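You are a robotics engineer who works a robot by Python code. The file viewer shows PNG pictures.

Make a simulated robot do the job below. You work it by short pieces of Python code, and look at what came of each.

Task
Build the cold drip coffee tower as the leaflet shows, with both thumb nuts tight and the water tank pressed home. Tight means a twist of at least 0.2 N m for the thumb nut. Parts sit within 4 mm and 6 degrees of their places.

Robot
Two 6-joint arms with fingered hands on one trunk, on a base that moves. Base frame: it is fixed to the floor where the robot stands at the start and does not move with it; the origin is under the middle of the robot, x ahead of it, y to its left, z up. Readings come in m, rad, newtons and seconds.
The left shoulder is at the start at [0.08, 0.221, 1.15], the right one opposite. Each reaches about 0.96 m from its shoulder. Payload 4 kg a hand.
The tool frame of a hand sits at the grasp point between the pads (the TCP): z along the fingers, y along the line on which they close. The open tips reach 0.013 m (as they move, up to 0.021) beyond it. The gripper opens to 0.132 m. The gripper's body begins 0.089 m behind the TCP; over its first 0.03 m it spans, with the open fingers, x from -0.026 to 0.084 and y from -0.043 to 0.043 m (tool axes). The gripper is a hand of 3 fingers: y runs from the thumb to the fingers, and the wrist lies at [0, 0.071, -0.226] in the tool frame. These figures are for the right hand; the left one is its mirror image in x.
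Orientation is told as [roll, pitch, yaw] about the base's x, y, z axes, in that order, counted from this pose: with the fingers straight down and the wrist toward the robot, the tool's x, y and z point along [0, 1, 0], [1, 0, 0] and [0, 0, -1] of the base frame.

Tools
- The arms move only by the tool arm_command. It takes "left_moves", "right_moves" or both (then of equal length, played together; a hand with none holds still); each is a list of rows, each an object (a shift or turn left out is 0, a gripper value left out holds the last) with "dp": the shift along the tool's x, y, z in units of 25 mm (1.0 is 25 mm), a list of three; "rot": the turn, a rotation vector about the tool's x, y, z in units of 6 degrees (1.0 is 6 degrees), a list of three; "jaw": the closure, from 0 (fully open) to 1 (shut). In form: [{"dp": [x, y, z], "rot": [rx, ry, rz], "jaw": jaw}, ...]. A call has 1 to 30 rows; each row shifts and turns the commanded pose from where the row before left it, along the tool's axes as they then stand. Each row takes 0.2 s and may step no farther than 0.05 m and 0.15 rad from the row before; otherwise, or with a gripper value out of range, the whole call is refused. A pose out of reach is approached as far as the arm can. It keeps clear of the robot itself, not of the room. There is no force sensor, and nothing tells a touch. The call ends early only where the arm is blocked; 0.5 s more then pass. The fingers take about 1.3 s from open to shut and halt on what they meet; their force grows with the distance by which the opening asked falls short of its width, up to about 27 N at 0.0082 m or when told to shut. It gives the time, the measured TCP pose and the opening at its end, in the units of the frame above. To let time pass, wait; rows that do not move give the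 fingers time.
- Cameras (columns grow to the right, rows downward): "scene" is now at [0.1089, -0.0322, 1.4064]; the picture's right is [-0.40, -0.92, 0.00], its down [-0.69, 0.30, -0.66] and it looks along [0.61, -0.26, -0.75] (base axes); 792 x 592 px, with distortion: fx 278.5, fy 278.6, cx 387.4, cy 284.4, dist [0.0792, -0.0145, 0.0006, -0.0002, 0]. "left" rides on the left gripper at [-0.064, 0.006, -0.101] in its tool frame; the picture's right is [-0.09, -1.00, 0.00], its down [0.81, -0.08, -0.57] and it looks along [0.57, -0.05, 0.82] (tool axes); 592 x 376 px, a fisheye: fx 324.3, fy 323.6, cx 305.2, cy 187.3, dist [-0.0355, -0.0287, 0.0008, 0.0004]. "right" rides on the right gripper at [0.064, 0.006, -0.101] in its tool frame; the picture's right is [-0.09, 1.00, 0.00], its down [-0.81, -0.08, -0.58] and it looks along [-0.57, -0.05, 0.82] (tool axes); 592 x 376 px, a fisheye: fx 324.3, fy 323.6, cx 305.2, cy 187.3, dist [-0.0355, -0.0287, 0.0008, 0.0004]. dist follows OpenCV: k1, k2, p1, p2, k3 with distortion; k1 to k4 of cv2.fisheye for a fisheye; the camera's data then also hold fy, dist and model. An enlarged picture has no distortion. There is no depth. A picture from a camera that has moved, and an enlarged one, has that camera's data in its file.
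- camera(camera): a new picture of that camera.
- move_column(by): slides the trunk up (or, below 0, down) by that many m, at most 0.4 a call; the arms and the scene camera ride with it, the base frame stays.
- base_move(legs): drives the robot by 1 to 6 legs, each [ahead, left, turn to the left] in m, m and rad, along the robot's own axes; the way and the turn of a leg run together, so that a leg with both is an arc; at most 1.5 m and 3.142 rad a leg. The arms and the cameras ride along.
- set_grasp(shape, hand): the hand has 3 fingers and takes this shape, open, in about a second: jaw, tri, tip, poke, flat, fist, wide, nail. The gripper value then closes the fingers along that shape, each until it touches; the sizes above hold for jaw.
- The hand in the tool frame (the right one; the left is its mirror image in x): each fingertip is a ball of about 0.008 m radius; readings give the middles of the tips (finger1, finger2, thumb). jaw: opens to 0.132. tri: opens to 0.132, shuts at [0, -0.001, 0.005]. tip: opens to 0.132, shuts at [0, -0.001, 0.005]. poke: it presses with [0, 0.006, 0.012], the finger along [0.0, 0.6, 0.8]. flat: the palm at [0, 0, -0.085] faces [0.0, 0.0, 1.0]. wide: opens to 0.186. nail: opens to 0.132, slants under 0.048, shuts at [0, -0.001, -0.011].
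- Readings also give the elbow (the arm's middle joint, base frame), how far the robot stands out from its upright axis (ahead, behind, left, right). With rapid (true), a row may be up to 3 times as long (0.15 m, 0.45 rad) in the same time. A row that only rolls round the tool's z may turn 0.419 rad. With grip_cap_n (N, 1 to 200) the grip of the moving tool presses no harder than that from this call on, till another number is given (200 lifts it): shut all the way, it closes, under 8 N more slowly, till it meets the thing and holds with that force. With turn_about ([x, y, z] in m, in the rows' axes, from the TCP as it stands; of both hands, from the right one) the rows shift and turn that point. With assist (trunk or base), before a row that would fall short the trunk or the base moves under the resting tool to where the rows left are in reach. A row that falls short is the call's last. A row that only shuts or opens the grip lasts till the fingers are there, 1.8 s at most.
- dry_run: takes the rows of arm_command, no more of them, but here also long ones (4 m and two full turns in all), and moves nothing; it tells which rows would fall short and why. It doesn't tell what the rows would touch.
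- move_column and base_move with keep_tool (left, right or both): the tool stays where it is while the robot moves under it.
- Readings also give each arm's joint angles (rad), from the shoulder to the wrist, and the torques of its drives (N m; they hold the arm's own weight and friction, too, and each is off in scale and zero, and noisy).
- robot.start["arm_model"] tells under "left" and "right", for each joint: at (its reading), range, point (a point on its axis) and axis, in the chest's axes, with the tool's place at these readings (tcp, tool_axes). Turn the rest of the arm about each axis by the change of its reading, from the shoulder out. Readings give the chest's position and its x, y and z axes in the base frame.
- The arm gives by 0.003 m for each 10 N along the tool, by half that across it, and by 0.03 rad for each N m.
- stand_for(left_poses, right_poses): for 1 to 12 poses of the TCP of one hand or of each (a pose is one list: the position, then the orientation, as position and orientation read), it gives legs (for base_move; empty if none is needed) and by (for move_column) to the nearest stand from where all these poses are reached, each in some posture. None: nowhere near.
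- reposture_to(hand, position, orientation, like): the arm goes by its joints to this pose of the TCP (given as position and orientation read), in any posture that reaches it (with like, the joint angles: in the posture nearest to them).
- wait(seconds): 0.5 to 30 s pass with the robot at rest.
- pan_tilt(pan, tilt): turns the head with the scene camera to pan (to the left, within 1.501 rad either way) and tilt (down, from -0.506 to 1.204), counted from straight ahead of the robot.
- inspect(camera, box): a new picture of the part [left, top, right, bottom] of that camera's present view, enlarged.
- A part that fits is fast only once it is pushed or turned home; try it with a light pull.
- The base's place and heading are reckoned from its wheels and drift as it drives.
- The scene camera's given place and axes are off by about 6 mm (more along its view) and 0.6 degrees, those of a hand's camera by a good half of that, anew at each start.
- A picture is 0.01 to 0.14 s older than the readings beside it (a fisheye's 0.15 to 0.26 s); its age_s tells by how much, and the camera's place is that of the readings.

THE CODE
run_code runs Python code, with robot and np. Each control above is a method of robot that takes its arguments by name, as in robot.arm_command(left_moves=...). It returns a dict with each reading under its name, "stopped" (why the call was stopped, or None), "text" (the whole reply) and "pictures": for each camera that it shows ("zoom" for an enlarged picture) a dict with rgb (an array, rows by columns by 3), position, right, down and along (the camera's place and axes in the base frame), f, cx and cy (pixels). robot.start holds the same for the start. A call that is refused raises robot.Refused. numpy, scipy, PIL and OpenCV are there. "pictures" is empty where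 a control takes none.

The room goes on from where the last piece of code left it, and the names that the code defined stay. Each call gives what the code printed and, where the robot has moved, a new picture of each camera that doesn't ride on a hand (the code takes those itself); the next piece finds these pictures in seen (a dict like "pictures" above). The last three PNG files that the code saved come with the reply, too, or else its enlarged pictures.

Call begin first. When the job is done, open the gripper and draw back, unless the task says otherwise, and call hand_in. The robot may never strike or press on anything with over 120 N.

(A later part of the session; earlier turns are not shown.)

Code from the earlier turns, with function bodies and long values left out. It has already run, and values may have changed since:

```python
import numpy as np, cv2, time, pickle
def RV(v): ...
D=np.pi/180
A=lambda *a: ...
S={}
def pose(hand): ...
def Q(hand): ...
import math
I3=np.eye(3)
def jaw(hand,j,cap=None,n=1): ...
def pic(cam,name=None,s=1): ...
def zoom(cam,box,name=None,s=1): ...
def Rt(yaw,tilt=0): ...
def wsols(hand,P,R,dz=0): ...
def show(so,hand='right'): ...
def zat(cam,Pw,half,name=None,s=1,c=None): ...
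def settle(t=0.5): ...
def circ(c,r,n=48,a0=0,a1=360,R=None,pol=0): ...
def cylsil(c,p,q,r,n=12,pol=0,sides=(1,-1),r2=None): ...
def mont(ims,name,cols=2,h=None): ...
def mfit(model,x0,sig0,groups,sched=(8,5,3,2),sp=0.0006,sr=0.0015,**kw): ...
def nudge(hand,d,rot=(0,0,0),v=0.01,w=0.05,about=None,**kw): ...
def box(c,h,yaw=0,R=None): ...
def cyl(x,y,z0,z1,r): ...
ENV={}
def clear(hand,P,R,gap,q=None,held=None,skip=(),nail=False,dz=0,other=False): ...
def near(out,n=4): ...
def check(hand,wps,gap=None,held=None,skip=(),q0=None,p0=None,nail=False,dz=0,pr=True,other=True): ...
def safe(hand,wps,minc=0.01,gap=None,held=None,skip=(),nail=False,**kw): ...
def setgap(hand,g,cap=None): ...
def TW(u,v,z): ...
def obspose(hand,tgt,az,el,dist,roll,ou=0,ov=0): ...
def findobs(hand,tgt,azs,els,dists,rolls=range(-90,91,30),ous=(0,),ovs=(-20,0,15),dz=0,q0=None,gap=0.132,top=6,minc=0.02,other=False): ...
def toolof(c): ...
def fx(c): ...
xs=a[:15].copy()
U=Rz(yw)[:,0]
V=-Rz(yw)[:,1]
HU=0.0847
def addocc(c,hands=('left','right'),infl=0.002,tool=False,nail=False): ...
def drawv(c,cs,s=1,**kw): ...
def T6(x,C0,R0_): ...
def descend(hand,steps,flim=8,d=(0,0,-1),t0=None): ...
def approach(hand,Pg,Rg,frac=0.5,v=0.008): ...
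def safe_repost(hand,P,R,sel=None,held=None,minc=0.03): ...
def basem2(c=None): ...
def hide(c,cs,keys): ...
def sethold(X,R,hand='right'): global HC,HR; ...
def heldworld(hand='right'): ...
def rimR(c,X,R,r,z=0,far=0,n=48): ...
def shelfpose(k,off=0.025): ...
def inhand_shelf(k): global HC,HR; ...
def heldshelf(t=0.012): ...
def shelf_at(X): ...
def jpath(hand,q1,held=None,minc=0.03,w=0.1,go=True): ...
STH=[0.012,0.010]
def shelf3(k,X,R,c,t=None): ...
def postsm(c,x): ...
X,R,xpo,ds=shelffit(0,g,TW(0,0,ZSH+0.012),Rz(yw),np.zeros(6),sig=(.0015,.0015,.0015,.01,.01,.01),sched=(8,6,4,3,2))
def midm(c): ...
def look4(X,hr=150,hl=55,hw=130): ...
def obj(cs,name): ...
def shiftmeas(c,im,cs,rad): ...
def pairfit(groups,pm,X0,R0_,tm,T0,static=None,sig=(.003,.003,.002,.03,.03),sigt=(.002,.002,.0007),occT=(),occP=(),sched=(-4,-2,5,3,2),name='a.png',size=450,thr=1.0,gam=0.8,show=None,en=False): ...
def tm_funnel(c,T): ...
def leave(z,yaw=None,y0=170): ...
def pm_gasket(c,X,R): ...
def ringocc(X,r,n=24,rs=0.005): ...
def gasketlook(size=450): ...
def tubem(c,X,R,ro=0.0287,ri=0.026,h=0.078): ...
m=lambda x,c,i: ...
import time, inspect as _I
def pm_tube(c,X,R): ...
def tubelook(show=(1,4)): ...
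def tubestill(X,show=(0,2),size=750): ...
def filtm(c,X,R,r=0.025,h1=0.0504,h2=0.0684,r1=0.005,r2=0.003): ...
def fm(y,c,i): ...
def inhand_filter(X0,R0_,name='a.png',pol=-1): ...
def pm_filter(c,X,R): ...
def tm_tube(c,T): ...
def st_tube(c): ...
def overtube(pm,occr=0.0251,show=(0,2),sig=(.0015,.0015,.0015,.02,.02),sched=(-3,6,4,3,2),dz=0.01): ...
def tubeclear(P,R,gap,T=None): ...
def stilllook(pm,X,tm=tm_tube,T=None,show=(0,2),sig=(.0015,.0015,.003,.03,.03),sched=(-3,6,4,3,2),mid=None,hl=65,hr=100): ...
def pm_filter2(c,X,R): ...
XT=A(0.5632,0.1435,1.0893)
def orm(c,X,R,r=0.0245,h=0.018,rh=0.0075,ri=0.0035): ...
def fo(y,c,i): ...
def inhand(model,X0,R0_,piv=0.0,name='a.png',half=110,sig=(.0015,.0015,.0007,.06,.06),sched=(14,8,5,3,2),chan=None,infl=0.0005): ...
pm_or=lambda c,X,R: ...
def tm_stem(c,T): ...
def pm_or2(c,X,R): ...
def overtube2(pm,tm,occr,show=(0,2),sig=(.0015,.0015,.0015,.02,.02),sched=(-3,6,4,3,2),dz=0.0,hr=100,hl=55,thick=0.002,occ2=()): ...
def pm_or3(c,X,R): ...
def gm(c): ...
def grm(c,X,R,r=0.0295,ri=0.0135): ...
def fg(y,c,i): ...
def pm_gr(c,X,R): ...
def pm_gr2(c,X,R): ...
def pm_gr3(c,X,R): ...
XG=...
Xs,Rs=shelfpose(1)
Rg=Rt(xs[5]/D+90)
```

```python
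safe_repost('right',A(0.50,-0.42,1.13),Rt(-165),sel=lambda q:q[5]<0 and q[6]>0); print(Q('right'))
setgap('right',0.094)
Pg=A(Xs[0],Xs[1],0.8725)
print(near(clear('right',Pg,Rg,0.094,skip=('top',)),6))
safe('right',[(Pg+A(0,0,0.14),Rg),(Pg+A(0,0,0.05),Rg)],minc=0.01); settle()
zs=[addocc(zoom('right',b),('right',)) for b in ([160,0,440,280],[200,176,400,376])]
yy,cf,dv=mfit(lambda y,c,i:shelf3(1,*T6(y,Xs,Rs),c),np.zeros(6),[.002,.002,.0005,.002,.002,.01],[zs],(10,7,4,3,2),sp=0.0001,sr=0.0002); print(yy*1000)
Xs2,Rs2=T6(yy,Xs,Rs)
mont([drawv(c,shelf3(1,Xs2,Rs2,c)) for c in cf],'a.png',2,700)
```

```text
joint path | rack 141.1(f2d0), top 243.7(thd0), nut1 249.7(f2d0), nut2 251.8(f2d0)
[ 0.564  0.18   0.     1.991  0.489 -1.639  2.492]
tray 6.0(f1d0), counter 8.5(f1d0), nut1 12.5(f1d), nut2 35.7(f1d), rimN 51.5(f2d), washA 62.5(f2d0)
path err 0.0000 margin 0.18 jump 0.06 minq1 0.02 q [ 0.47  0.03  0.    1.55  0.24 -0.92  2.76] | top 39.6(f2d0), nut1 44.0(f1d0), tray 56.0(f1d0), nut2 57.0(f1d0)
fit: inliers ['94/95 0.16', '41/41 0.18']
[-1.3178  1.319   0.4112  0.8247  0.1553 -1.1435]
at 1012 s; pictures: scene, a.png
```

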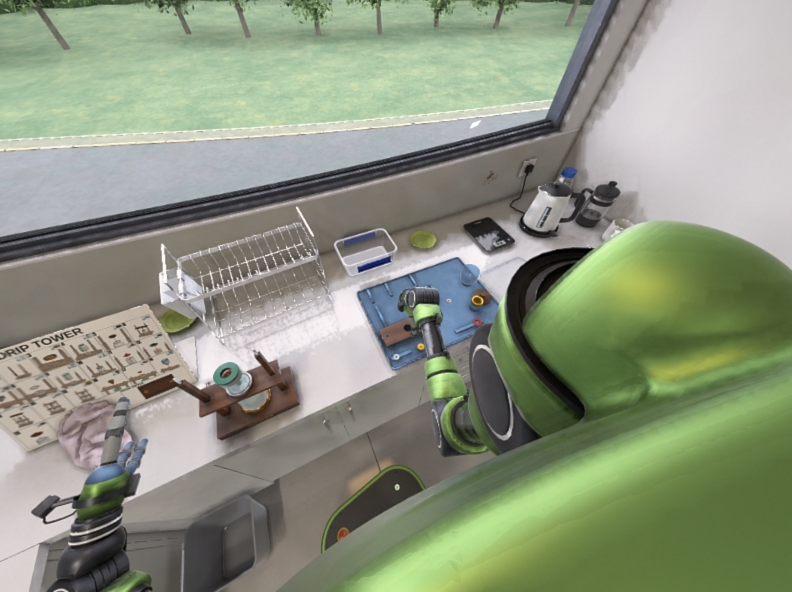

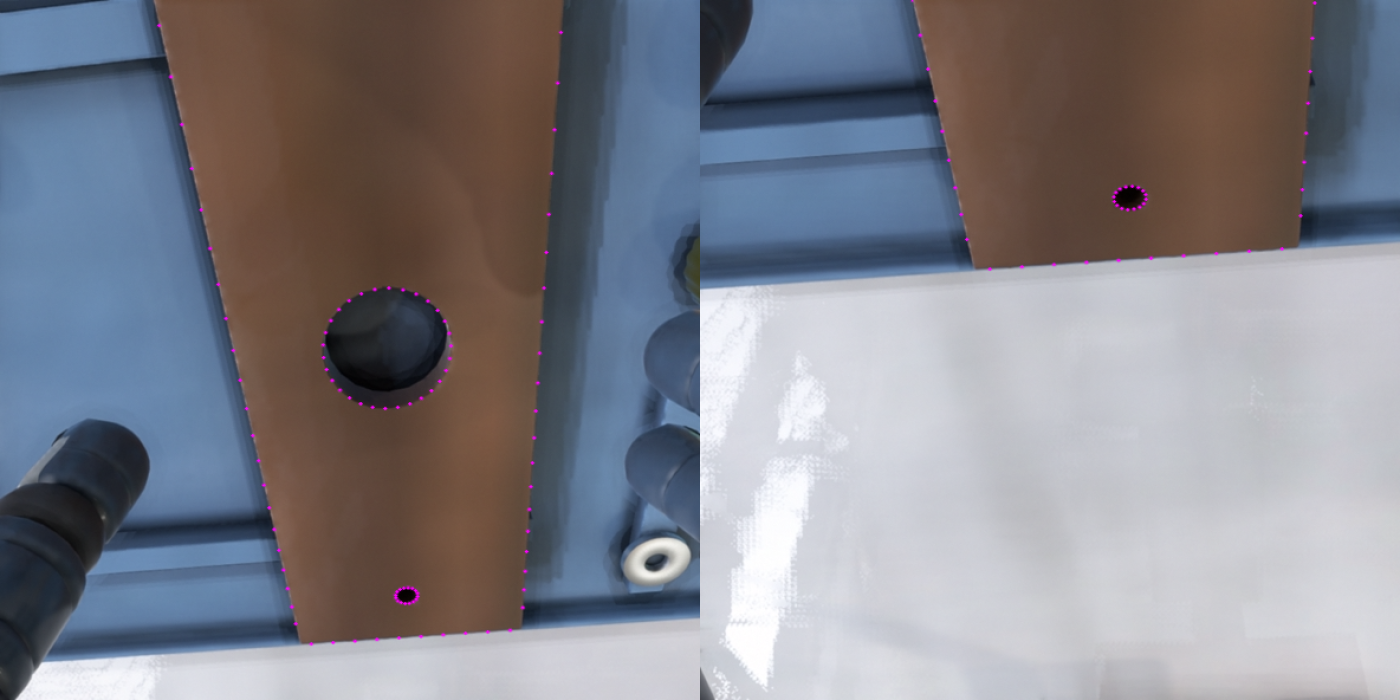

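```python
Pg=A(Xs2[0],Xs2[1],0.8732); Rg=Rt(math.atan2(Rs2[1,0],Rs2[0,0])/D+90)
approach('right',Pg,Rg); 
jaw('right',1.0,20); settle(); print(S['right_finger_gap'],S['right_fingertips'])
pg,Rgg=toolof(pic('right')); HC,HR=Rgg.T@(Xs2-pg),Rgg.T@Rs2; print(HC)
nudge('right',[0,0,0.012],v=0.004); nudge('right',[0,0,0.03],v=0.01); settle(); print(S['right_finger_gap'],S['right_fingertips'])
inhand_shelf(1); ENV.pop('top',None)
```

```text
left to go [-0.4 -0.6 -0.1] [ 0.07  0.05 -0.02]
0.0695 [[0.0124, 0.0447, 0.0049], [-0.0125, 0.0453, 0.0049], [0.0009, -0.0417, 0.0046]]
[0.0007 0.0004 0.    ]
0.0695 [[0.0124, 0.0447, 0.0049], [-0.0125, 0.0453, 0.0049], [0.0009, -0.0417, 0.0046]]
fit: inliers ['48/58 0.51', '65/72 0.23']
[-0.9462  1.171   0.9976  2.6195 -3.8136 -1.8078]
[-0.0002  0.0016  0.001 ] 
 [[-1.      0.0015  0.0056]
 [ 0.0015  1.      0.0013]
 [-0.0056  0.0013 -1.    ]]
at 1020 s; pictures: scene, a.png
```

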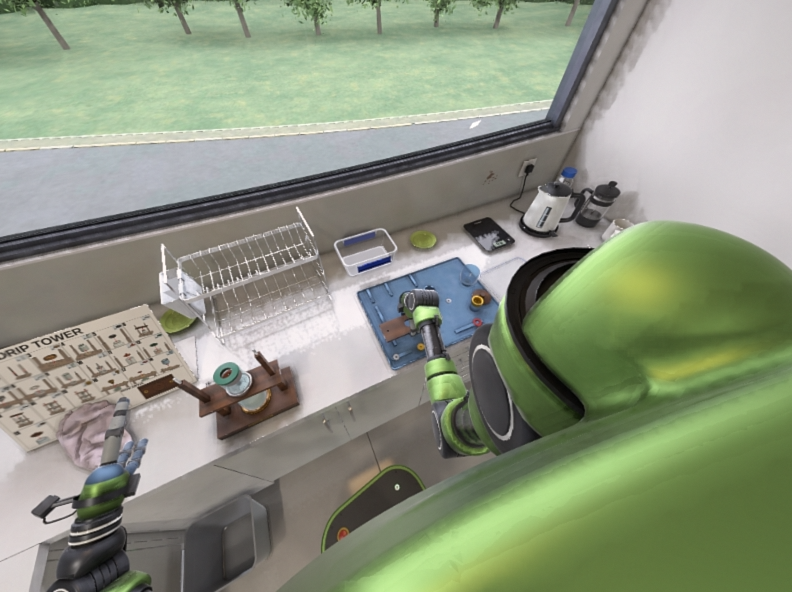

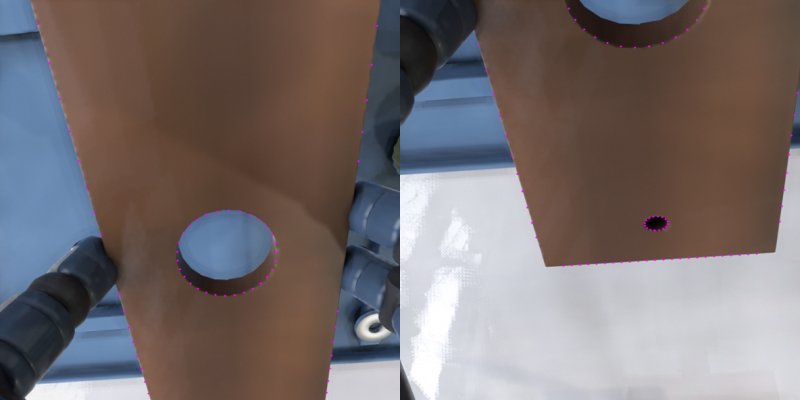

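```python
hs=heldshelf(0.01)
p,R=pose('right')
safe('right',[(p+A(0,0,0.1),R),(A(0.50,-0.42,1.13),Rt(-165))],held=hs,minc=0.02,v=0.025,w=0.08); settle()
so=[q for q in wsols('right',A(0.52,-0.33,1.13),Rt(140)) if q[5]<0 and q[6]<0]; print(show(so))
jpath('right',so[0],held=hs); settle(); print(S['right_finger_gap'],S['right_fingertips'])
inhand_shelf(1)
```

```text
path err 0.0000 margin 0.17 jump 0.06 minq1 0.02 q [ 0.56  0.18  0.    1.99  0.49 -1.64  2.49] | nut1 60.2(f1d0), rimL 60.2(held), nut2 64.5(held), tray 67.4(held)
[([0.17, 0.13, 0.0, 2.05, -0.34, -1.56, -2.71], 0.29)]
joint path | rack 107.3(held), rimL 219.9(held), nut1 220.5(held), nut2 224.9(held)
q [ 0.169  0.126  0.     2.059 -0.332 -1.559 -2.716] aim [ 0.166  0.131  0.     2.053 -0.336 -1.56  -2.71 ]
0.0693 [[0.0124, 0.0447, 0.0049], [-0.0125, 0.0453, 0.0049], [0.0009, -0.0417, 0.0046]]
fit: inliers ['42/56 0.27', '61/71 0.16']
[-0.1395  0.0309  0.3085  0.0583 -1.1799  0.7399]
[-0.0004  0.0016  0.0013] 
 [[-1.      0.0007  0.0068]
 [ 0.0007  1.      0.0014]
 [-0.0068  0.0014 -1.    ]]
at 1038 s; pictures: scene, a.png
```

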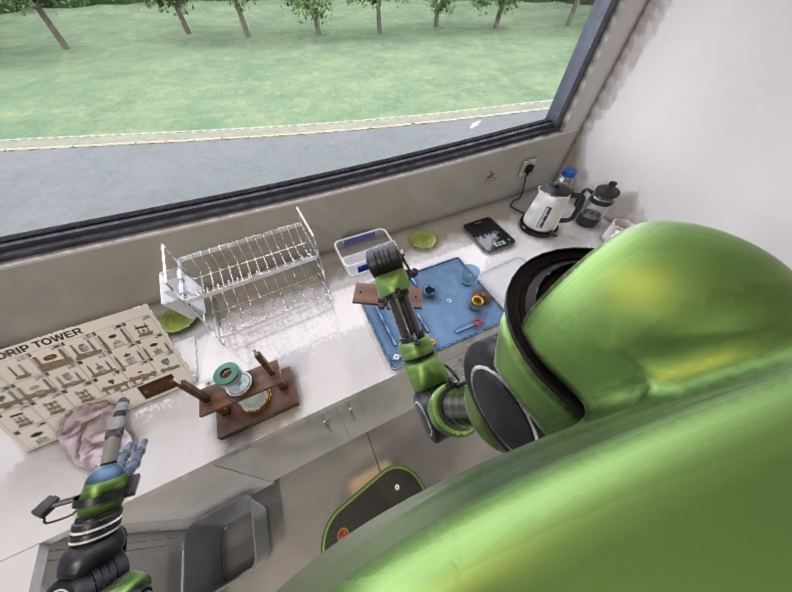

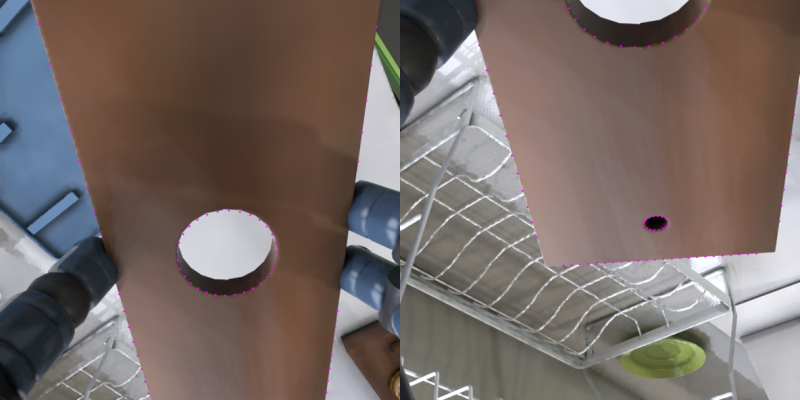

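```python
wps=[(A(0.54,-0.25,1.19),Rt(145)),shelf_at(TW(-0.2,-0.05,1.2)),shelf_at(TW(0,0,1.2)),shelf_at(TW(0,0,1.178))]
s=check('right',wps,held=hs)
Pf,Rf_=shelf_at(TW(0,0,1.1403)); print(show(wsols('right',Pf,Rf_)))
o=findobs('left',TW(0.01,0,1.155),(115,125,135,145),(-20,-12),(0.28,0.33),rolls=(-90,-60,-120),ous=(-15,0),ovs=(15,0),top=12,minc=0.03)
```

```text
path err 0.0000 margin 0.20 jump 0.07 minq1 0.14 q [-0.74  0.6   0.    1.49 -0.54 -1.61 -2.39] | PL3 9.4(held), PR3 9.5(held), otherarm 33.2(held/thd0), PL2 34.9(held)
[([-0.74, 0.56, 0.0, 1.44, -0.54, -1.54, -2.34], 0.47), ([-0.74, 0.56, 0.0, 1.44, 2.61, 1.54, 0.8], 0.26)]
0.77 (115, -12, 0.33, -120, 0, 15) [0.54  0.362 1.093] [ 0.77 -0.07  0.    1.47  2.09 -1.17  1.63] midS 82.2(f1d0), PL2 106.8(f1d0)
0.73 (115, -12, 0.28, -120, 0, 15) [0.553 0.314 1.103] [ 0.64 -0.14  0.    1.57  2.14 -1.04  1.58] midS 46.6(f1d0), PL2 61.6(f1d0)
0.69 (115, -12, 0.28, -120, 0, 0) [0.527 0.305 1.12 ] [ 0.71 -0.06  0.    1.45  2.17 -1.31  1.74] midS 60.5(f2d0), PL2 75.4(f2d0)
0.69 (125, -12, 0.33, -120, 0, 15) [0.504 0.354 1.093] [ 0.78 -0.25  0.    1.64  2.17 -1.03  1.52] midS 88.4(f1d0), PL2 116.9(f1d0)
0.68 (125, -12, 0.33, -120, 0, 0) [0.481 0.341 1.109] [ 0.87 -0.18  0.    1.53  2.18 -1.32  1.69] midS 102.7(f2d0), PL2 128.6(f1d0)
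0.62 (125, -12, 0.28, -120, 0, 0) [0.502 0.297 1.12 ] [ 0.71 -0.23  0.    1.61  2.24 -1.18  1.62] midS 69.5(f2d0), PL2 87.8(f2d0)
0.61 (115, -20, 0.33, -120, 0, 15) [0.542 0.351 1.065] [ 0.74 -0.04  0.    1.28  2.25 -1.21  1.55] midS 58.6(f1d0), PL1 86.0(f1d0)
0.60 (135, -12, 0.33, -120, 0, 0) [0.449 0.323 1.109] [ 0.87 -0.36  0.    1.68  2.26 -1.2   1.56] midS 114.5(f2d0), PL2 142.0(f1d0)
0.60 (125, -12, 0.28, -120, 0, 15) [0.525 0.31  1.103] [ 0.6  -0.29  0.    1.7   2.27 -0.88  1.41] midS 54.4(f1d0), PL2 73.6(f1d0)
0.57 (115, -12, 0.33, -120, 0, 0) [0.514 0.353 1.109] [ 0.83  0.01  0.    1.34  2.14 -1.43  1.77] midS 94.9(f1d0), PL2 116.6(f1d0)
0.55 (115, -20, 0.28, -120, 0, 0) [0.529 0.299 1.098] [ 0.68 -0.03  0.    1.27  2.32 -1.37  1.66] midS 37.2(f2d0), PL2 62.1(f2d0)
0.52 (135, -12, 0.33, -120, 0, 15) [0.47  0.34  1.093] [ 0.74 -0.42  0.    1.76  2.34 -0.89  1.31] midS 99.6(f1d0), PL2 129.1(f1d0)
at 1038 s; pictures: none, as the robot has not moved
```

```python
Po,Ro=obspose('left',TW(0.01,0,1.155),128,-16,0.33,-120,0,8)
safe('left',[(Po,Ro)],minc=0.03); print(Q('left'))
safe('right',wps[:3],held=hs,minc=0.015,v=0.025,w=0.08); safe('right',wps[3:],held=hs,minc=0.006,v=0.008); settle()
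X,R=heldworld()
def shelfB(X,R,c):
    cs=shelf3(1,X,R,c); below=bool((c['position']-X)@R[:,2]<-0.02); Xb=X-R[:,2]*STH[1]
    hs=[circ(Xb,xs[12],30,R=R)]+[circ(Xb+R[:,0]*s*xs[10],xs[14],16,R=R) for s in(1,-1)]
    for q in hs: q['vis']=below
    return cs+hs
zl=[addocc(fx(zat('left',TW(0,0,1.13),150))),addocc(fx(zat('left',TW(HU,0,1.155),40))),addocc(fx(zat('left',TW(-HU,0,1.155),35)))]
mont([np.rot90(drawv(z,shelfB(X,R,z)+postsm(z,xpo),gam=0.7)) for z in zl],'a.png',3,560)
```

```text
path err 0.0000 margin 0.57 jump 0.04 minq1 -0.27 q [ 0.8  -0.25  0.    1.54  2.29 -1.16  1.51] | midS 83.4(f1d0), PL3 88.1(thd0), PL2 101.5(thd0), PL1 115.3(f1d0)
[ 0.799 -0.253  0.     1.541  2.292 -1.162  1.508]
path err 0.0000 margin 0.20 jump 0.07 minq1 0.14 q [-0.74  0.63  0.    1.51 -0.54 -1.66 -2.42] | PR3 31.1(held), PL3 31.2(held), PL2 56.9(held), PR2 56.9(held)
path err 0.0000 margin 0.37 jump 0.03 minq1 0.60 q [-0.74  0.6   0.    1.5  -0.53 -1.62 -2.39] | PL3 9.4(held), PR3 9.5(held), PL2 34.9(held), PR2 35.1(held)
at 1050 s; pictures: scene, a.png
```

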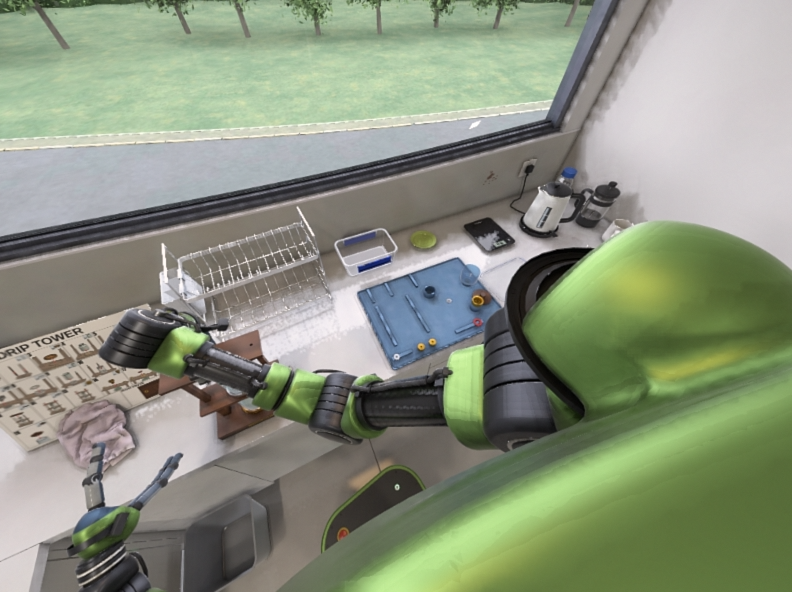

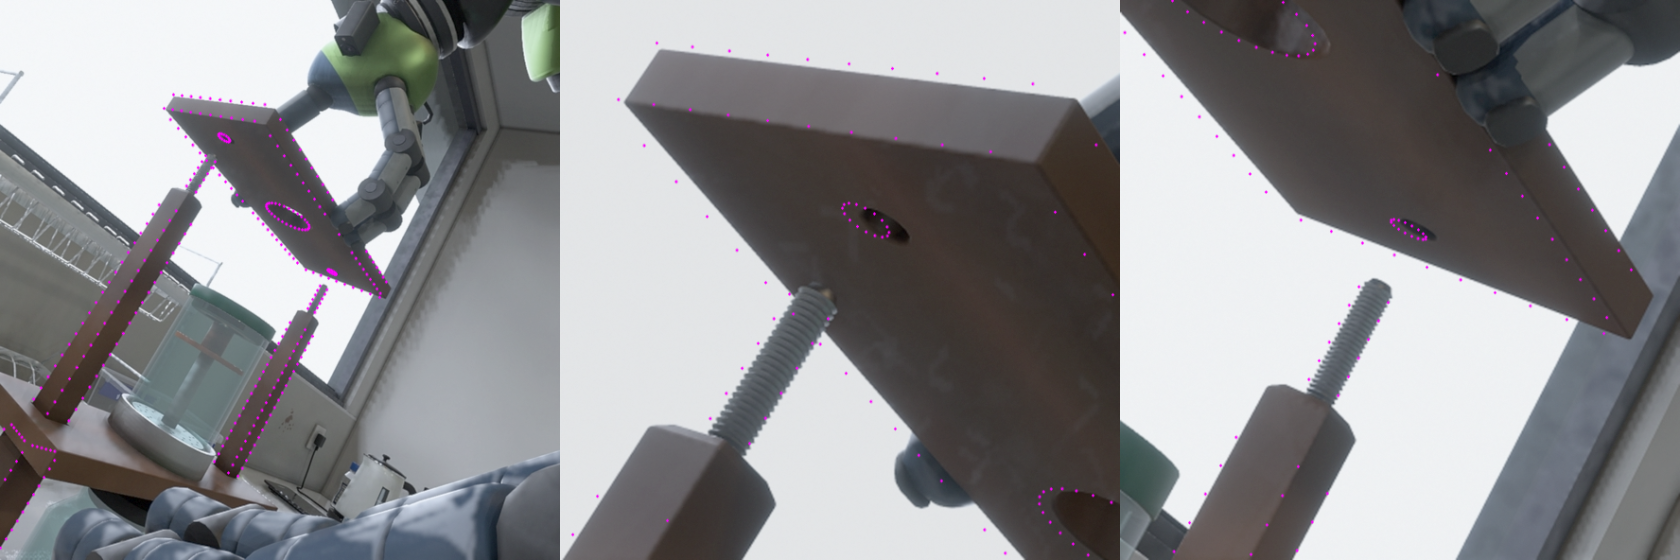

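```python
def topfit(X,R,xp,sig=(.002,.002,.002,.01,.01,.006),sched=(-3,8,5,3,2),show=(2,3,4,0,5),size=520,sp_=0.002):
    g=[[addocc(zoom('right',[140,0,460,320])),addocc(zat('right',TW(HU,0,X[2]),50))],[addocc(zat('left',TW(0,0,1.11),160)),addocc(zat('left',TW(HU,0,1.15),45)),addocc(zat('left',TW(-HU,0,1.15),35))],[addocc(zat('scene',TW(0,0,1.08),75))]]
    cams=[fx(c) for gg in g for c in gg]; sb=box(X-R[:,2]*STH[1]/2,(xs[8]/2,xs[9]/2,STH[1]/2),R=R)
    occ=['midS','tube']
    vp=[[q['vis'] for q in hide(c,postsm(c,xp),[sb]+occ)] for c in cams]
    def stat(c):
        a=hide(c,basem2(),[sb,'PL1','PR1','midS','carafe','tube'])+hide(c,midm(c)[:8],[sb,'PL2','PR2','tube','funnel'])
        return a+hide(c,pm_gr3(c,XG,I3)[:2],[sb,'PL2','PR2',cyl(XG[0],XG[1],1.09,1.096,0.0275)])
    stc=[stat(c) for c in cams]
    vs=[[q.get('vis',True) for q in hide(c,shelfB(X,R,c),['PL2','PR2'])] for c in cams]
    def m(x,c,i):
        a=obj(shelfB(*T6(x[:6],X,R),c),'p'); b=postsm(c,x[6:12])
        for q,v in zip(a+b,vs[i]+vp[i]): q['vis']=v
        return a+b+stc[i]
    x,cf,dv=mfit(m,np.r_[np.zeros(6),xp[:6]],list(sig)+[sp_]*6,g,sched,sp=0.0006,sr=0.0008,thr=1.0)
    X,R=T6(x[:6],X,R); ds=[]
    for j,s in enumerate((1,-1)):
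        tp=TW(HU*s,0,0.867)+(RV(U*x[6+3*j]+V*x[7+3*j])@A(0,0,1))*(1.1562-0.867)
        d=X-R[:,2]*STH[1]+R[:,0]*s*xs[10]-tp; ds.append(d); print('hole',j,'off u,v,z mm %.2f %.2f %.2f'%(d@U*1000,d@V*1000,d[2]*1000),'stud at %.2f %.2f'%((tp-TW(HU*s,0,0))@U*1000,(tp-TW(HU*s,0,0))@V*1000))
    print('lean u,v deg',(A(R[:,2]@U,R[:,2]@V)/D).round(2),'cams',(dv[:,:3]*1000).round(1).tolist())
    mont([np.rot90(drawv(cf[i],m(x,cf[i],i),gam=0.7),cf[i]['cam']=='left') for i in show],'a.png',3,size)
    return X,R,x[6:12],ds
Xf,Rf,xp2,ds=topfit(X,R,xpo)
```

```text
fit: inliers ['71/85 0.45', '12/22 0.74', '399/424 0.39', '43/70 0.87', '75/96 0.52', '278/399 0.52']
hole 0 off u,v,z mm -1.86 -1.37 11.82 stud at -0.28 0.28
hole 1 off u,v,z mm -2.12 -0.49 12.17 stud at -0.27 0.09
lean u,v deg [ 0.12 -0.77] cams [[-1.4, -0.7, 1.0], [0.1, 0.4, -0.0], [-0.2, 1.3, 3.0]]
at 1050 s; pictures: a.png
```

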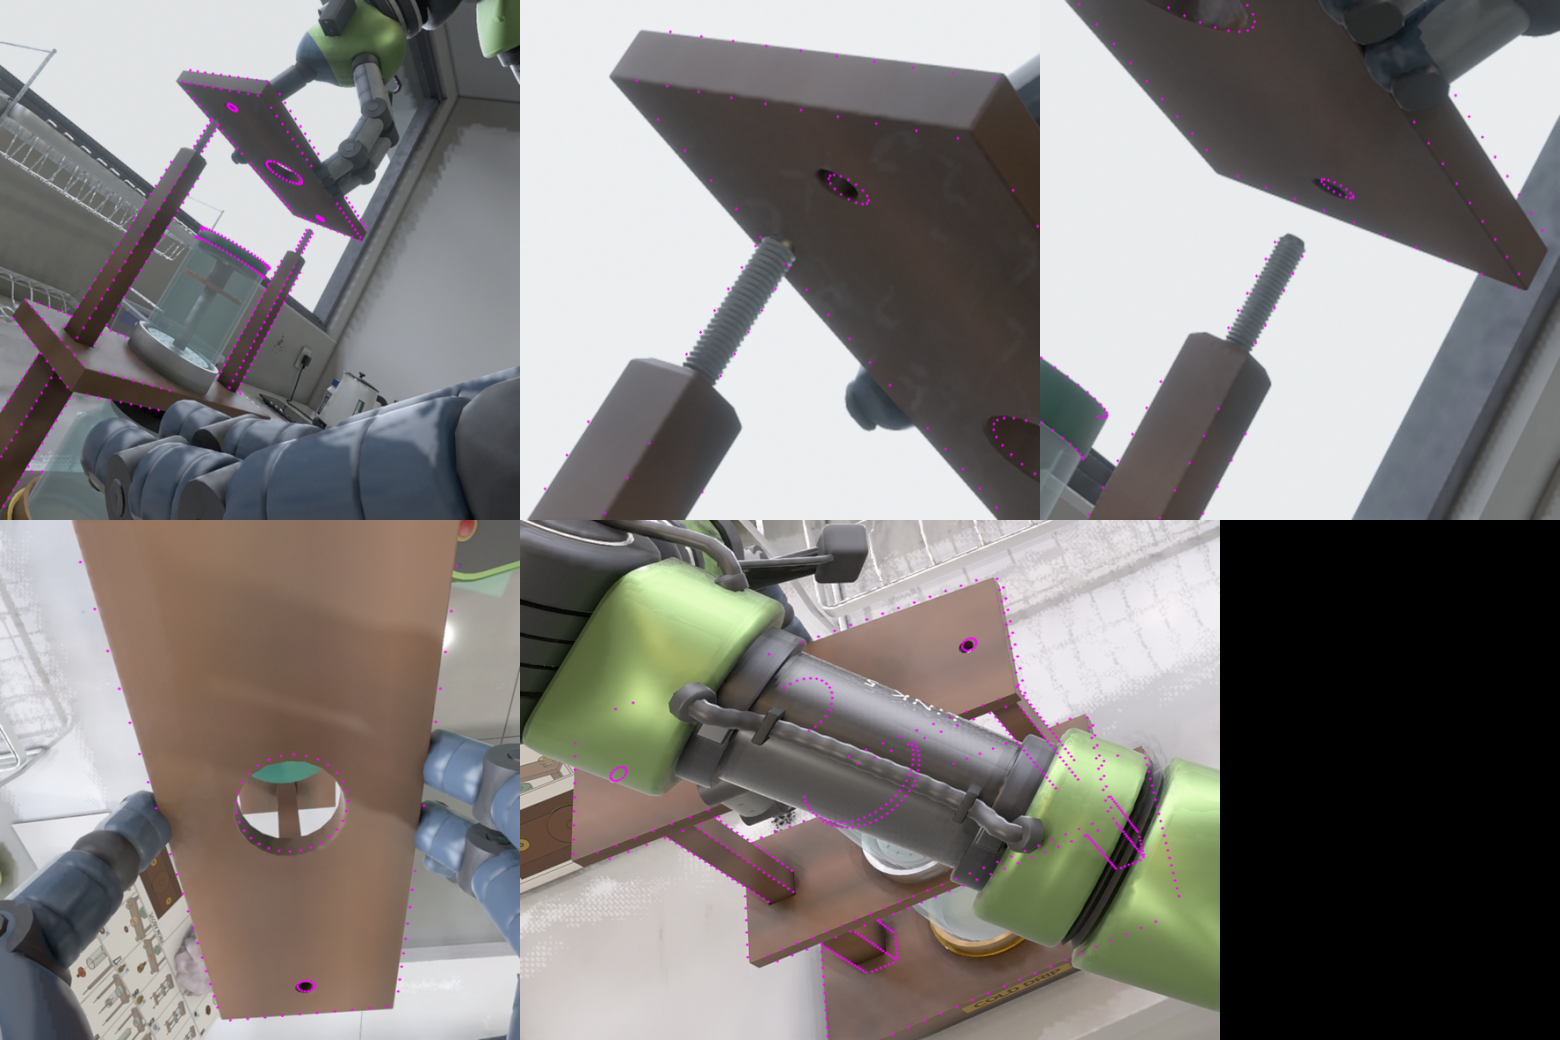

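```python
src=_I.getsource(topfit).replace("X,R=T6(x[:6],X,R); ds=[]","Xn,Rn=T6(x[:6],X,R); ds=[]").replace("d=X-R[:,2]*STH[1]+R[:,0]*s*xs[10]-tp","d=Xn-Rn[:,2]*STH[1]+Rn[:,0]*s*xs[10]-tp").replace("A(R[:,2]@U,R[:,2]@V)","A(Rn[:,2]@U,Rn[:,2]@V)").replace("return X,R,x[6:12],ds","return Xn,Rn,x[6:12],ds")
exec(src)
def aligntop(Xf,Rf,ds,h,k=1.0):
    dm=(ds[0]+ds[1])/2; yawerr=((ds[0]-ds[1])@np.cross([0,0,1],U))/(2*HU)
    rv=np.cross(Rf[:,2],[0,0,1])+A(0,0,-yawerr); d=-dm*k; d[2]=h-dm[2]
    print('move',(d*1000).round(2),(rv/D).round(2))
    nudge('right',d,rv,v=0.003,w=0.02,about=Xf-Rf[:,2]*STH[1]); settle()
sethold(Xf,Rf); aligntop(Xf,Rf,ds,0.004)
Xf,Rf,xp2,ds=topfit(*heldworld(),xp2,sig=(.001,.001,.001,.005,.005,.004),sched=(6,4,3,2),show=(3,4,0))
```

```text
move [ 1.25  1.81 -8.  ] [ 0.24  0.74 -0.3 ]
fit: inliers ['73/90 0.45', '12/20 0.56', '390/423 0.43', '49/74 0.66', '67/98 0.62', '277/395 0.56']
hole 0 off u,v,z mm 0.76 1.27 4.98 stud at -0.41 0.26
hole 1 off u,v,z mm 0.43 0.05 4.68 stud at -0.33 0.01
lean u,v deg [-0.1  -0.05] cams [[-1.1, -1.0, 0.8], [-0.0, 0.5, -0.0], [-0.1, 1.5, 2.7]]
at 1051 s; pictures: scene, a.png
```

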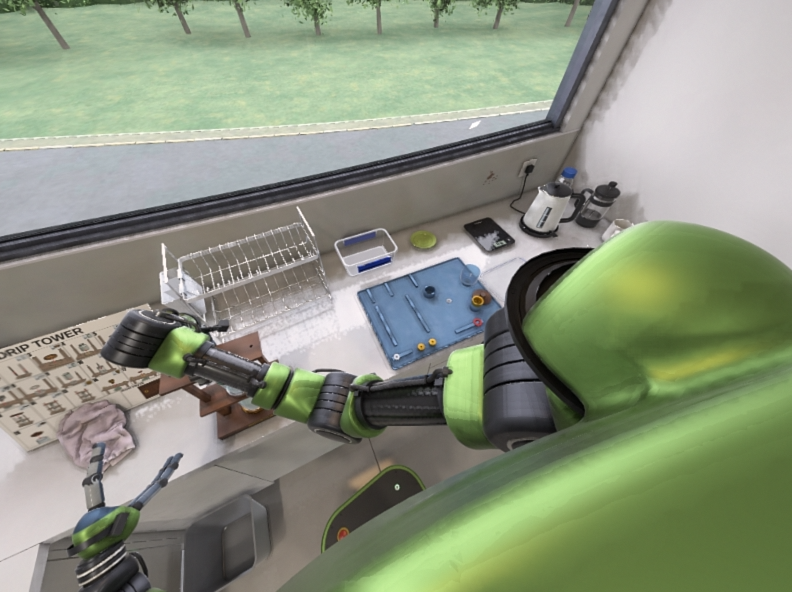

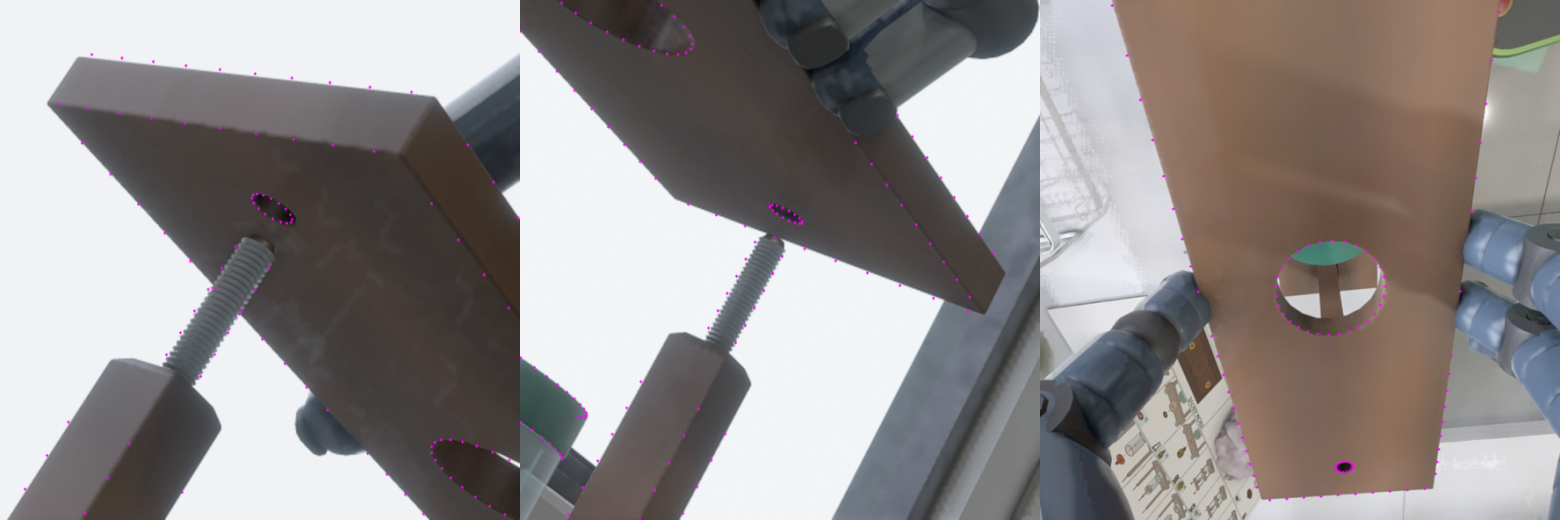

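```python
sethold(Xf,Rf)
dm=(ds[0]+ds[1])/2; yawerr=((ds[0]-ds[1])@np.cross([0,0,1],U))/(2*HU); d=-dm*0.7; d[2]=0.0015-dm[2]
nudge('right',d,A(0,0,-yawerr*0.7),v=0.002,w=0.02,about=Xf); settle()
Xf,Rf,xp2,ds=topfit(*heldworld(),xp2,sig=(.001,.001,.001,.005,.005,.004),sched=(6,4,3,2),show=(3,4),size=750)
```

```text
fit: inliers ['68/88 0.57', '15/21 0.54', '381/411 0.38', '28/45 0.82', '77/101 0.61', '262/386 0.60']
hole 0 off u,v,z mm 0.79 1.23 -0.18 stud at -0.57 0.23
hole 1 off u,v,z mm 0.28 -0.37 0.11 stud at -0.30 -0.13
lean u,v deg [0.1  0.03] cams [[-1.3, -1.1, 0.6], [-0.1, 0.5, -0.0], [0.3, 1.6, 2.3]]
at 1053 s; pictures: scene, a.png
```

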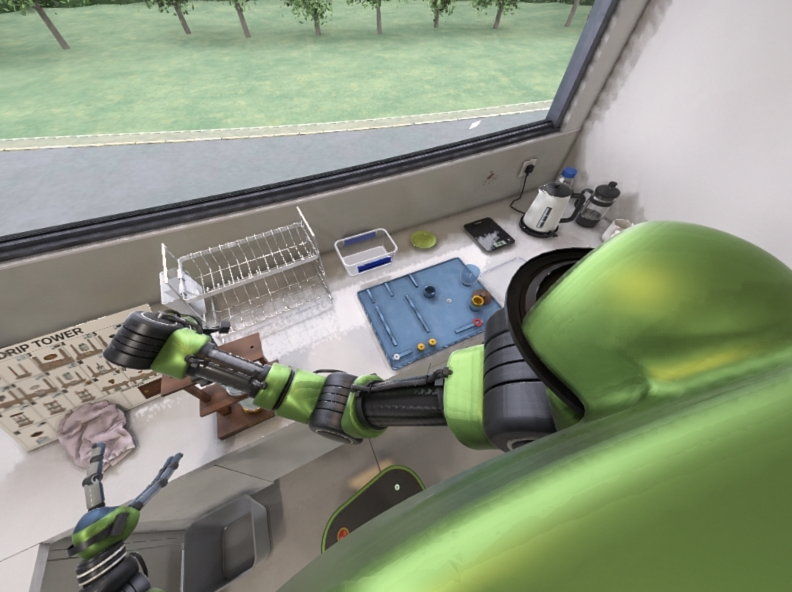

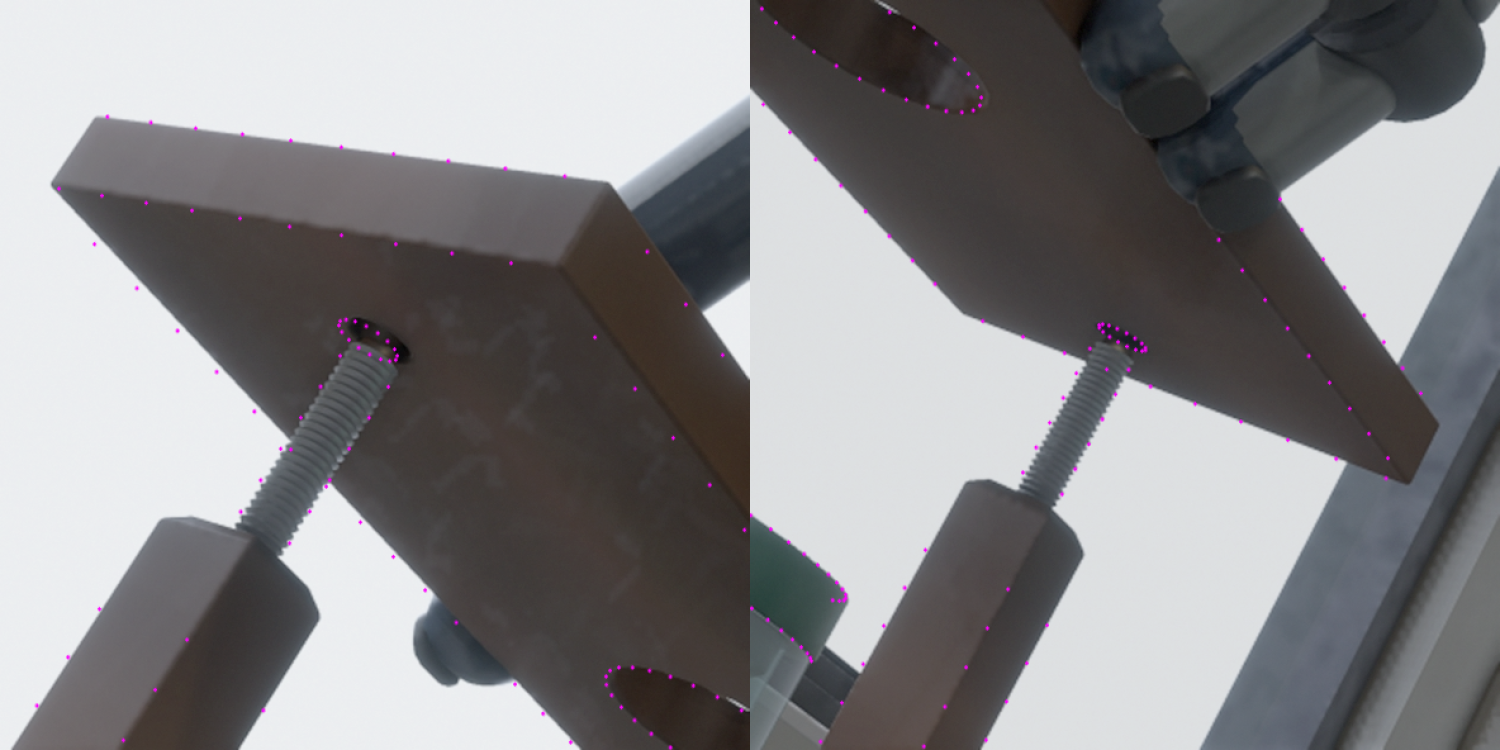

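```python
Xf,Rf,xp2,ds=topfit(Xf-V*0.0006,RV([0,0,0.008])@Rf,xp2,sig=(.002,.002,.001,.005,.005,.01),sched=(10,8,6,4,3,2),show=(3,4),size=750)
```

```text
fit: inliers ['67/83 0.55', '13/21 0.72', '388/421 0.37', '35/67 0.91', '72/106 0.55', '264/397 0.54']
hole 0 off u,v,z mm 0.09 0.88 0.17 stud at -0.38 0.19
hole 1 off u,v,z mm -0.25 -0.06 0.27 stud at -0.29 -0.05
lean u,v deg [0.03 0.05] cams [[-1.6, -1.4, 0.7], [0.0, 0.5, -0.1], [-0.7, 1.4, 3.8]]
at 1053 s; pictures: a.png
```

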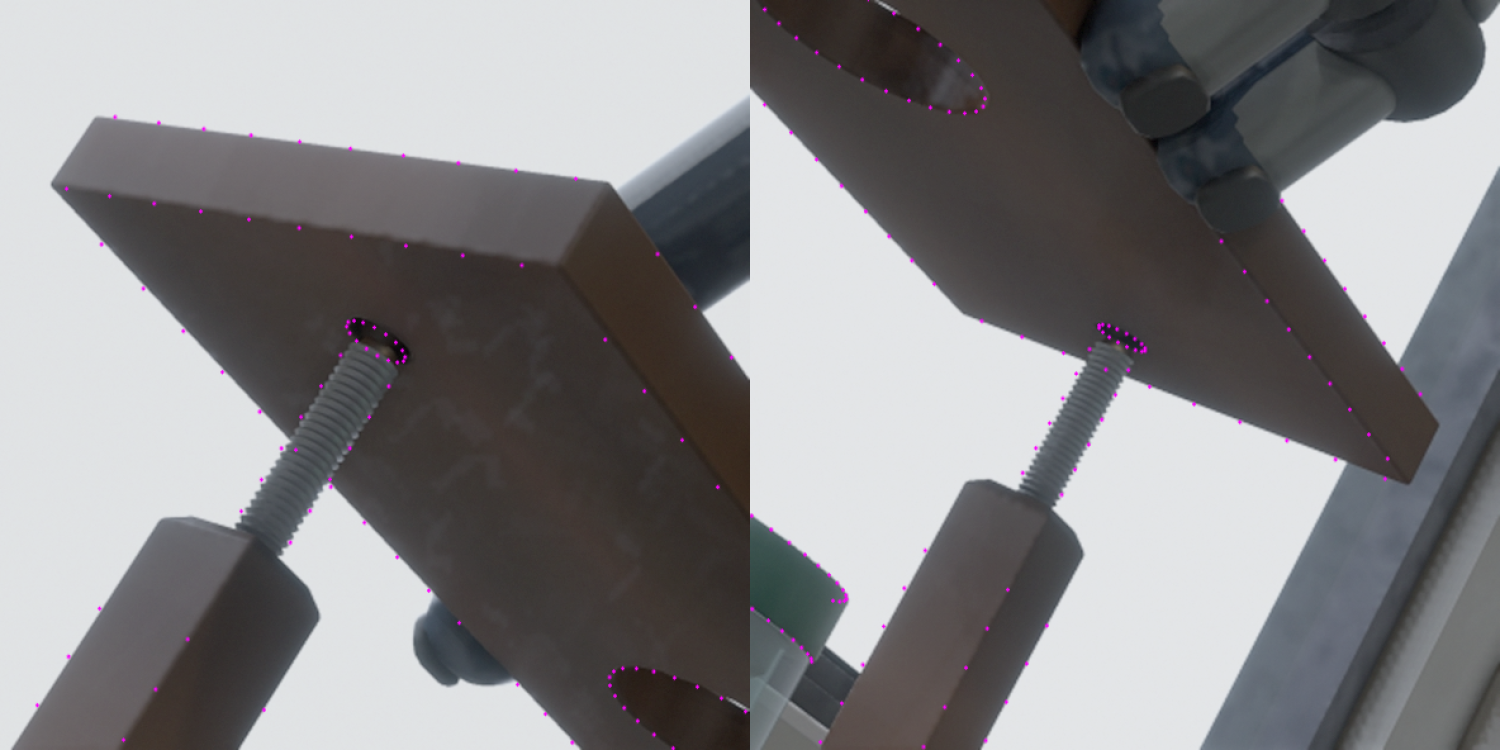

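```python
sethold(Xf,Rf)
t0=np.array(S['right_joint torques'])
tot,F=descend('right',[0.001,0.001,0.0015,0.002],flim=3,t0=t0)
Xf,Rf,xp2,ds=topfit(*heldworld(),xp2,sig=(.002,.002,.001,.01,.01,.01),sched=(10,8,6,4,3,2),show=(3,4),size=750)
```

```text
cmd 1.0 moved [-1.  -2.7  1. ] F [0.  0.  0.8] gap 0.0693
cmd 2.0 moved [-1.9 -2.4 -0.2] F [-0.1 -0.3  0.5] gap 0.0693
cmd 3.5 moved [-1.9 -0.6  0.1] F [ 0.1 -0.   0.4] gap 0.0693
cmd 5.5 moved [-0.7 -0.8 -3.5] F [ 0.   0.2 -0. ] gap 0.0693
fit: inliers ['74/88 0.36', '13/22 0.87', '370/410 0.40', '55/71 0.49', '66/107 0.59', '264/383 0.63']
hole 0 off u,v,z mm 0.12 0.46 -4.75 stud at -0.39 0.16
hole 1 off u,v,z mm -0.39 -0.52 -5.06 stud at -0.13 -0.18
lean u,v deg [-0.11  0.01] cams [[-1.3, -1.1, 1.2], [-0.1, 0.3, -0.0], [-0.3, 1.6, 2.5]]
at 1057 s; pictures: scene, a.png
```

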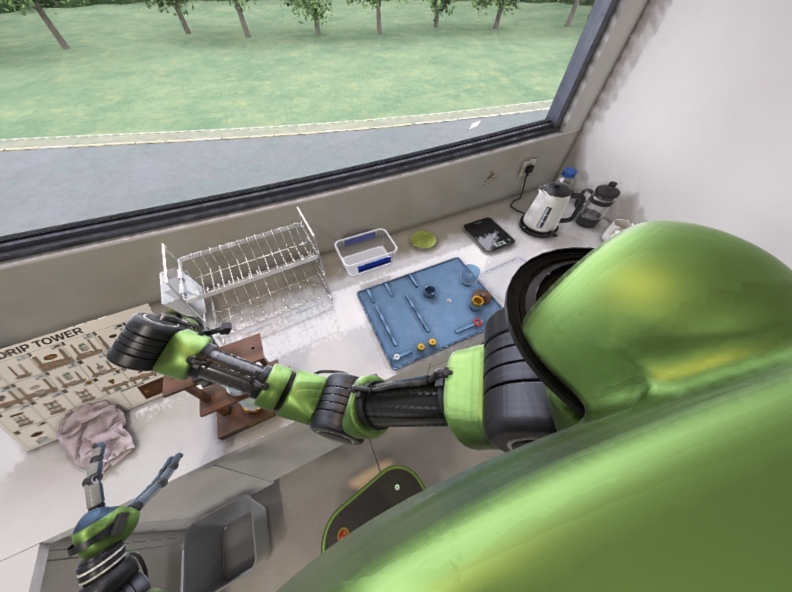

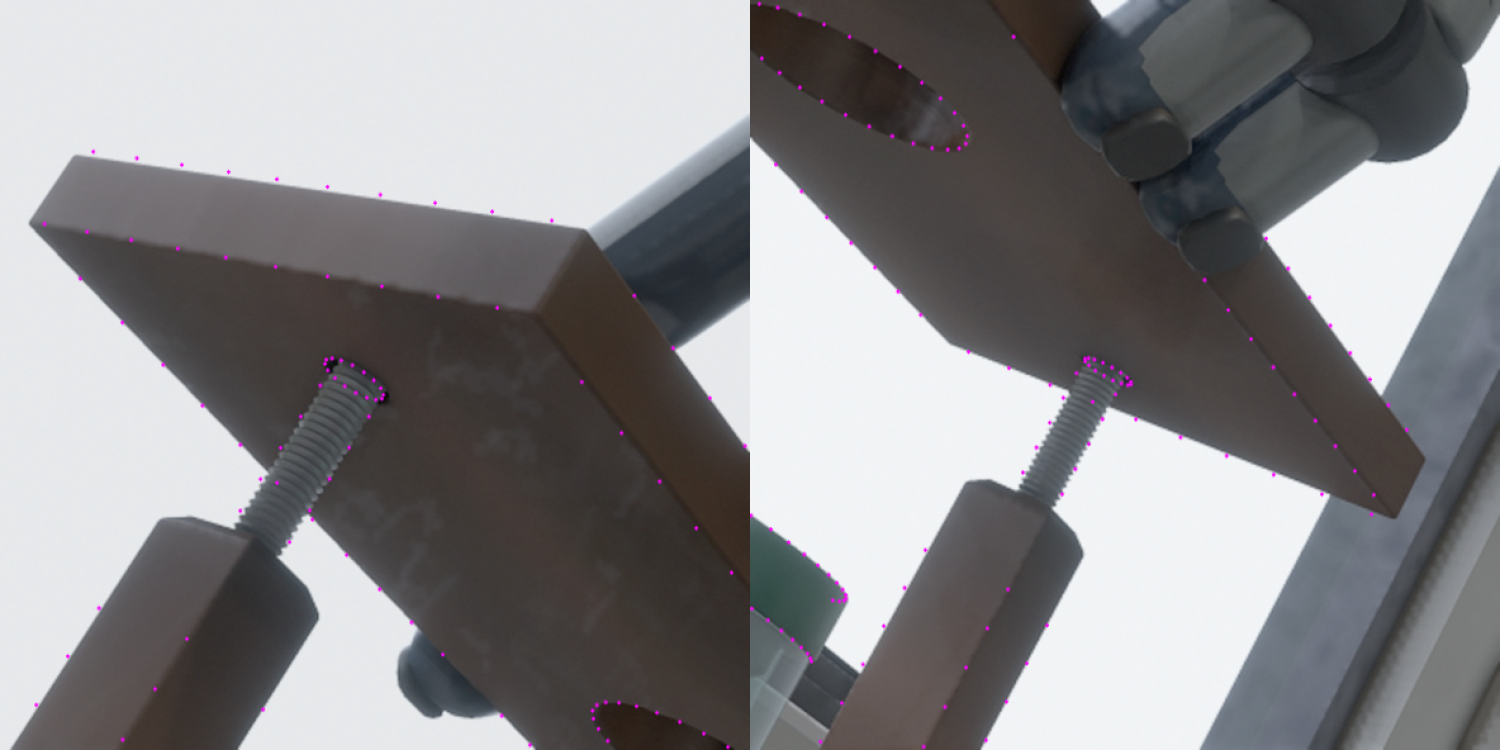

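```python
sethold(Xf,Rf)
tot,F=descend('right',[0.005,0.005,0.005,0.003,0.0015,0.001,0.001,0.001,0.001],flim=3.5,t0=t0)
Xf,Rf,xp2,ds=topfit(*heldworld(),xp2,sig=(.002,.002,.001,.01,.01,.01),sched=(10,8,6,4,3,2),show=(3,4),size=750); print(Xf)
```

```text
cmd 5.0 moved [-1.  -0.7 -4.4] F [0.3 0.1 0.5] gap 0.0693
cmd 10.0 moved [-0.1 -1.8 -9.4] F [-0.4  0.4  0.6] gap 0.0693
cmd 15.0 moved [ -0.6  -1.4 -15. ] F [0.2 0.2 0.1] gap 0.0693
cmd 18.0 moved [ -0.2  -0.7 -18.9] F [ 0.2 -0.1  0.2] gap 0.0693
cmd 19.5 moved [ -1.3  -2.6 -19.6] F [-0.1  0.3  1.1] gap 0.0693
cmd 20.5 moved [ -1.7  -2.  -18.7] F [0.1 0.2 1. ] gap 0.0693
cmd 21.5 moved [ -1.1  -2.7 -21.8] F [-0.2  0.3  0.4] gap 0.0693
cmd 22.5 moved [ -1.7  -1.3 -23.1] F [-0.  -0.3  1.3] gap 0.0693
cmd 23.5 moved [ -1.6  -1.7 -23.3] F [-0.1 -0.   3.3] gap 0.0693
fit: inliers ['83/92 0.48', '13/24 0.72', '340/364 0.35', '18/33 0.68', '56/79 0.61', '236/349 0.62']
hole 0 off u,v,z mm -0.59 0.51 -26.79 stud at -0.77 0.10
hole 1 off u,v,z mm -1.13 -0.16 -26.72 stud at -0.48 -0.32
lean u,v deg [0.02 0.13] cams [[-0.8, -0.3, 1.5], [-0.2, 0.5, 0.0], [-1.0, 1.1, 3.6]]
[0.5629 0.142  1.1394]
at 1066 s; pictures: scene, a.png
```

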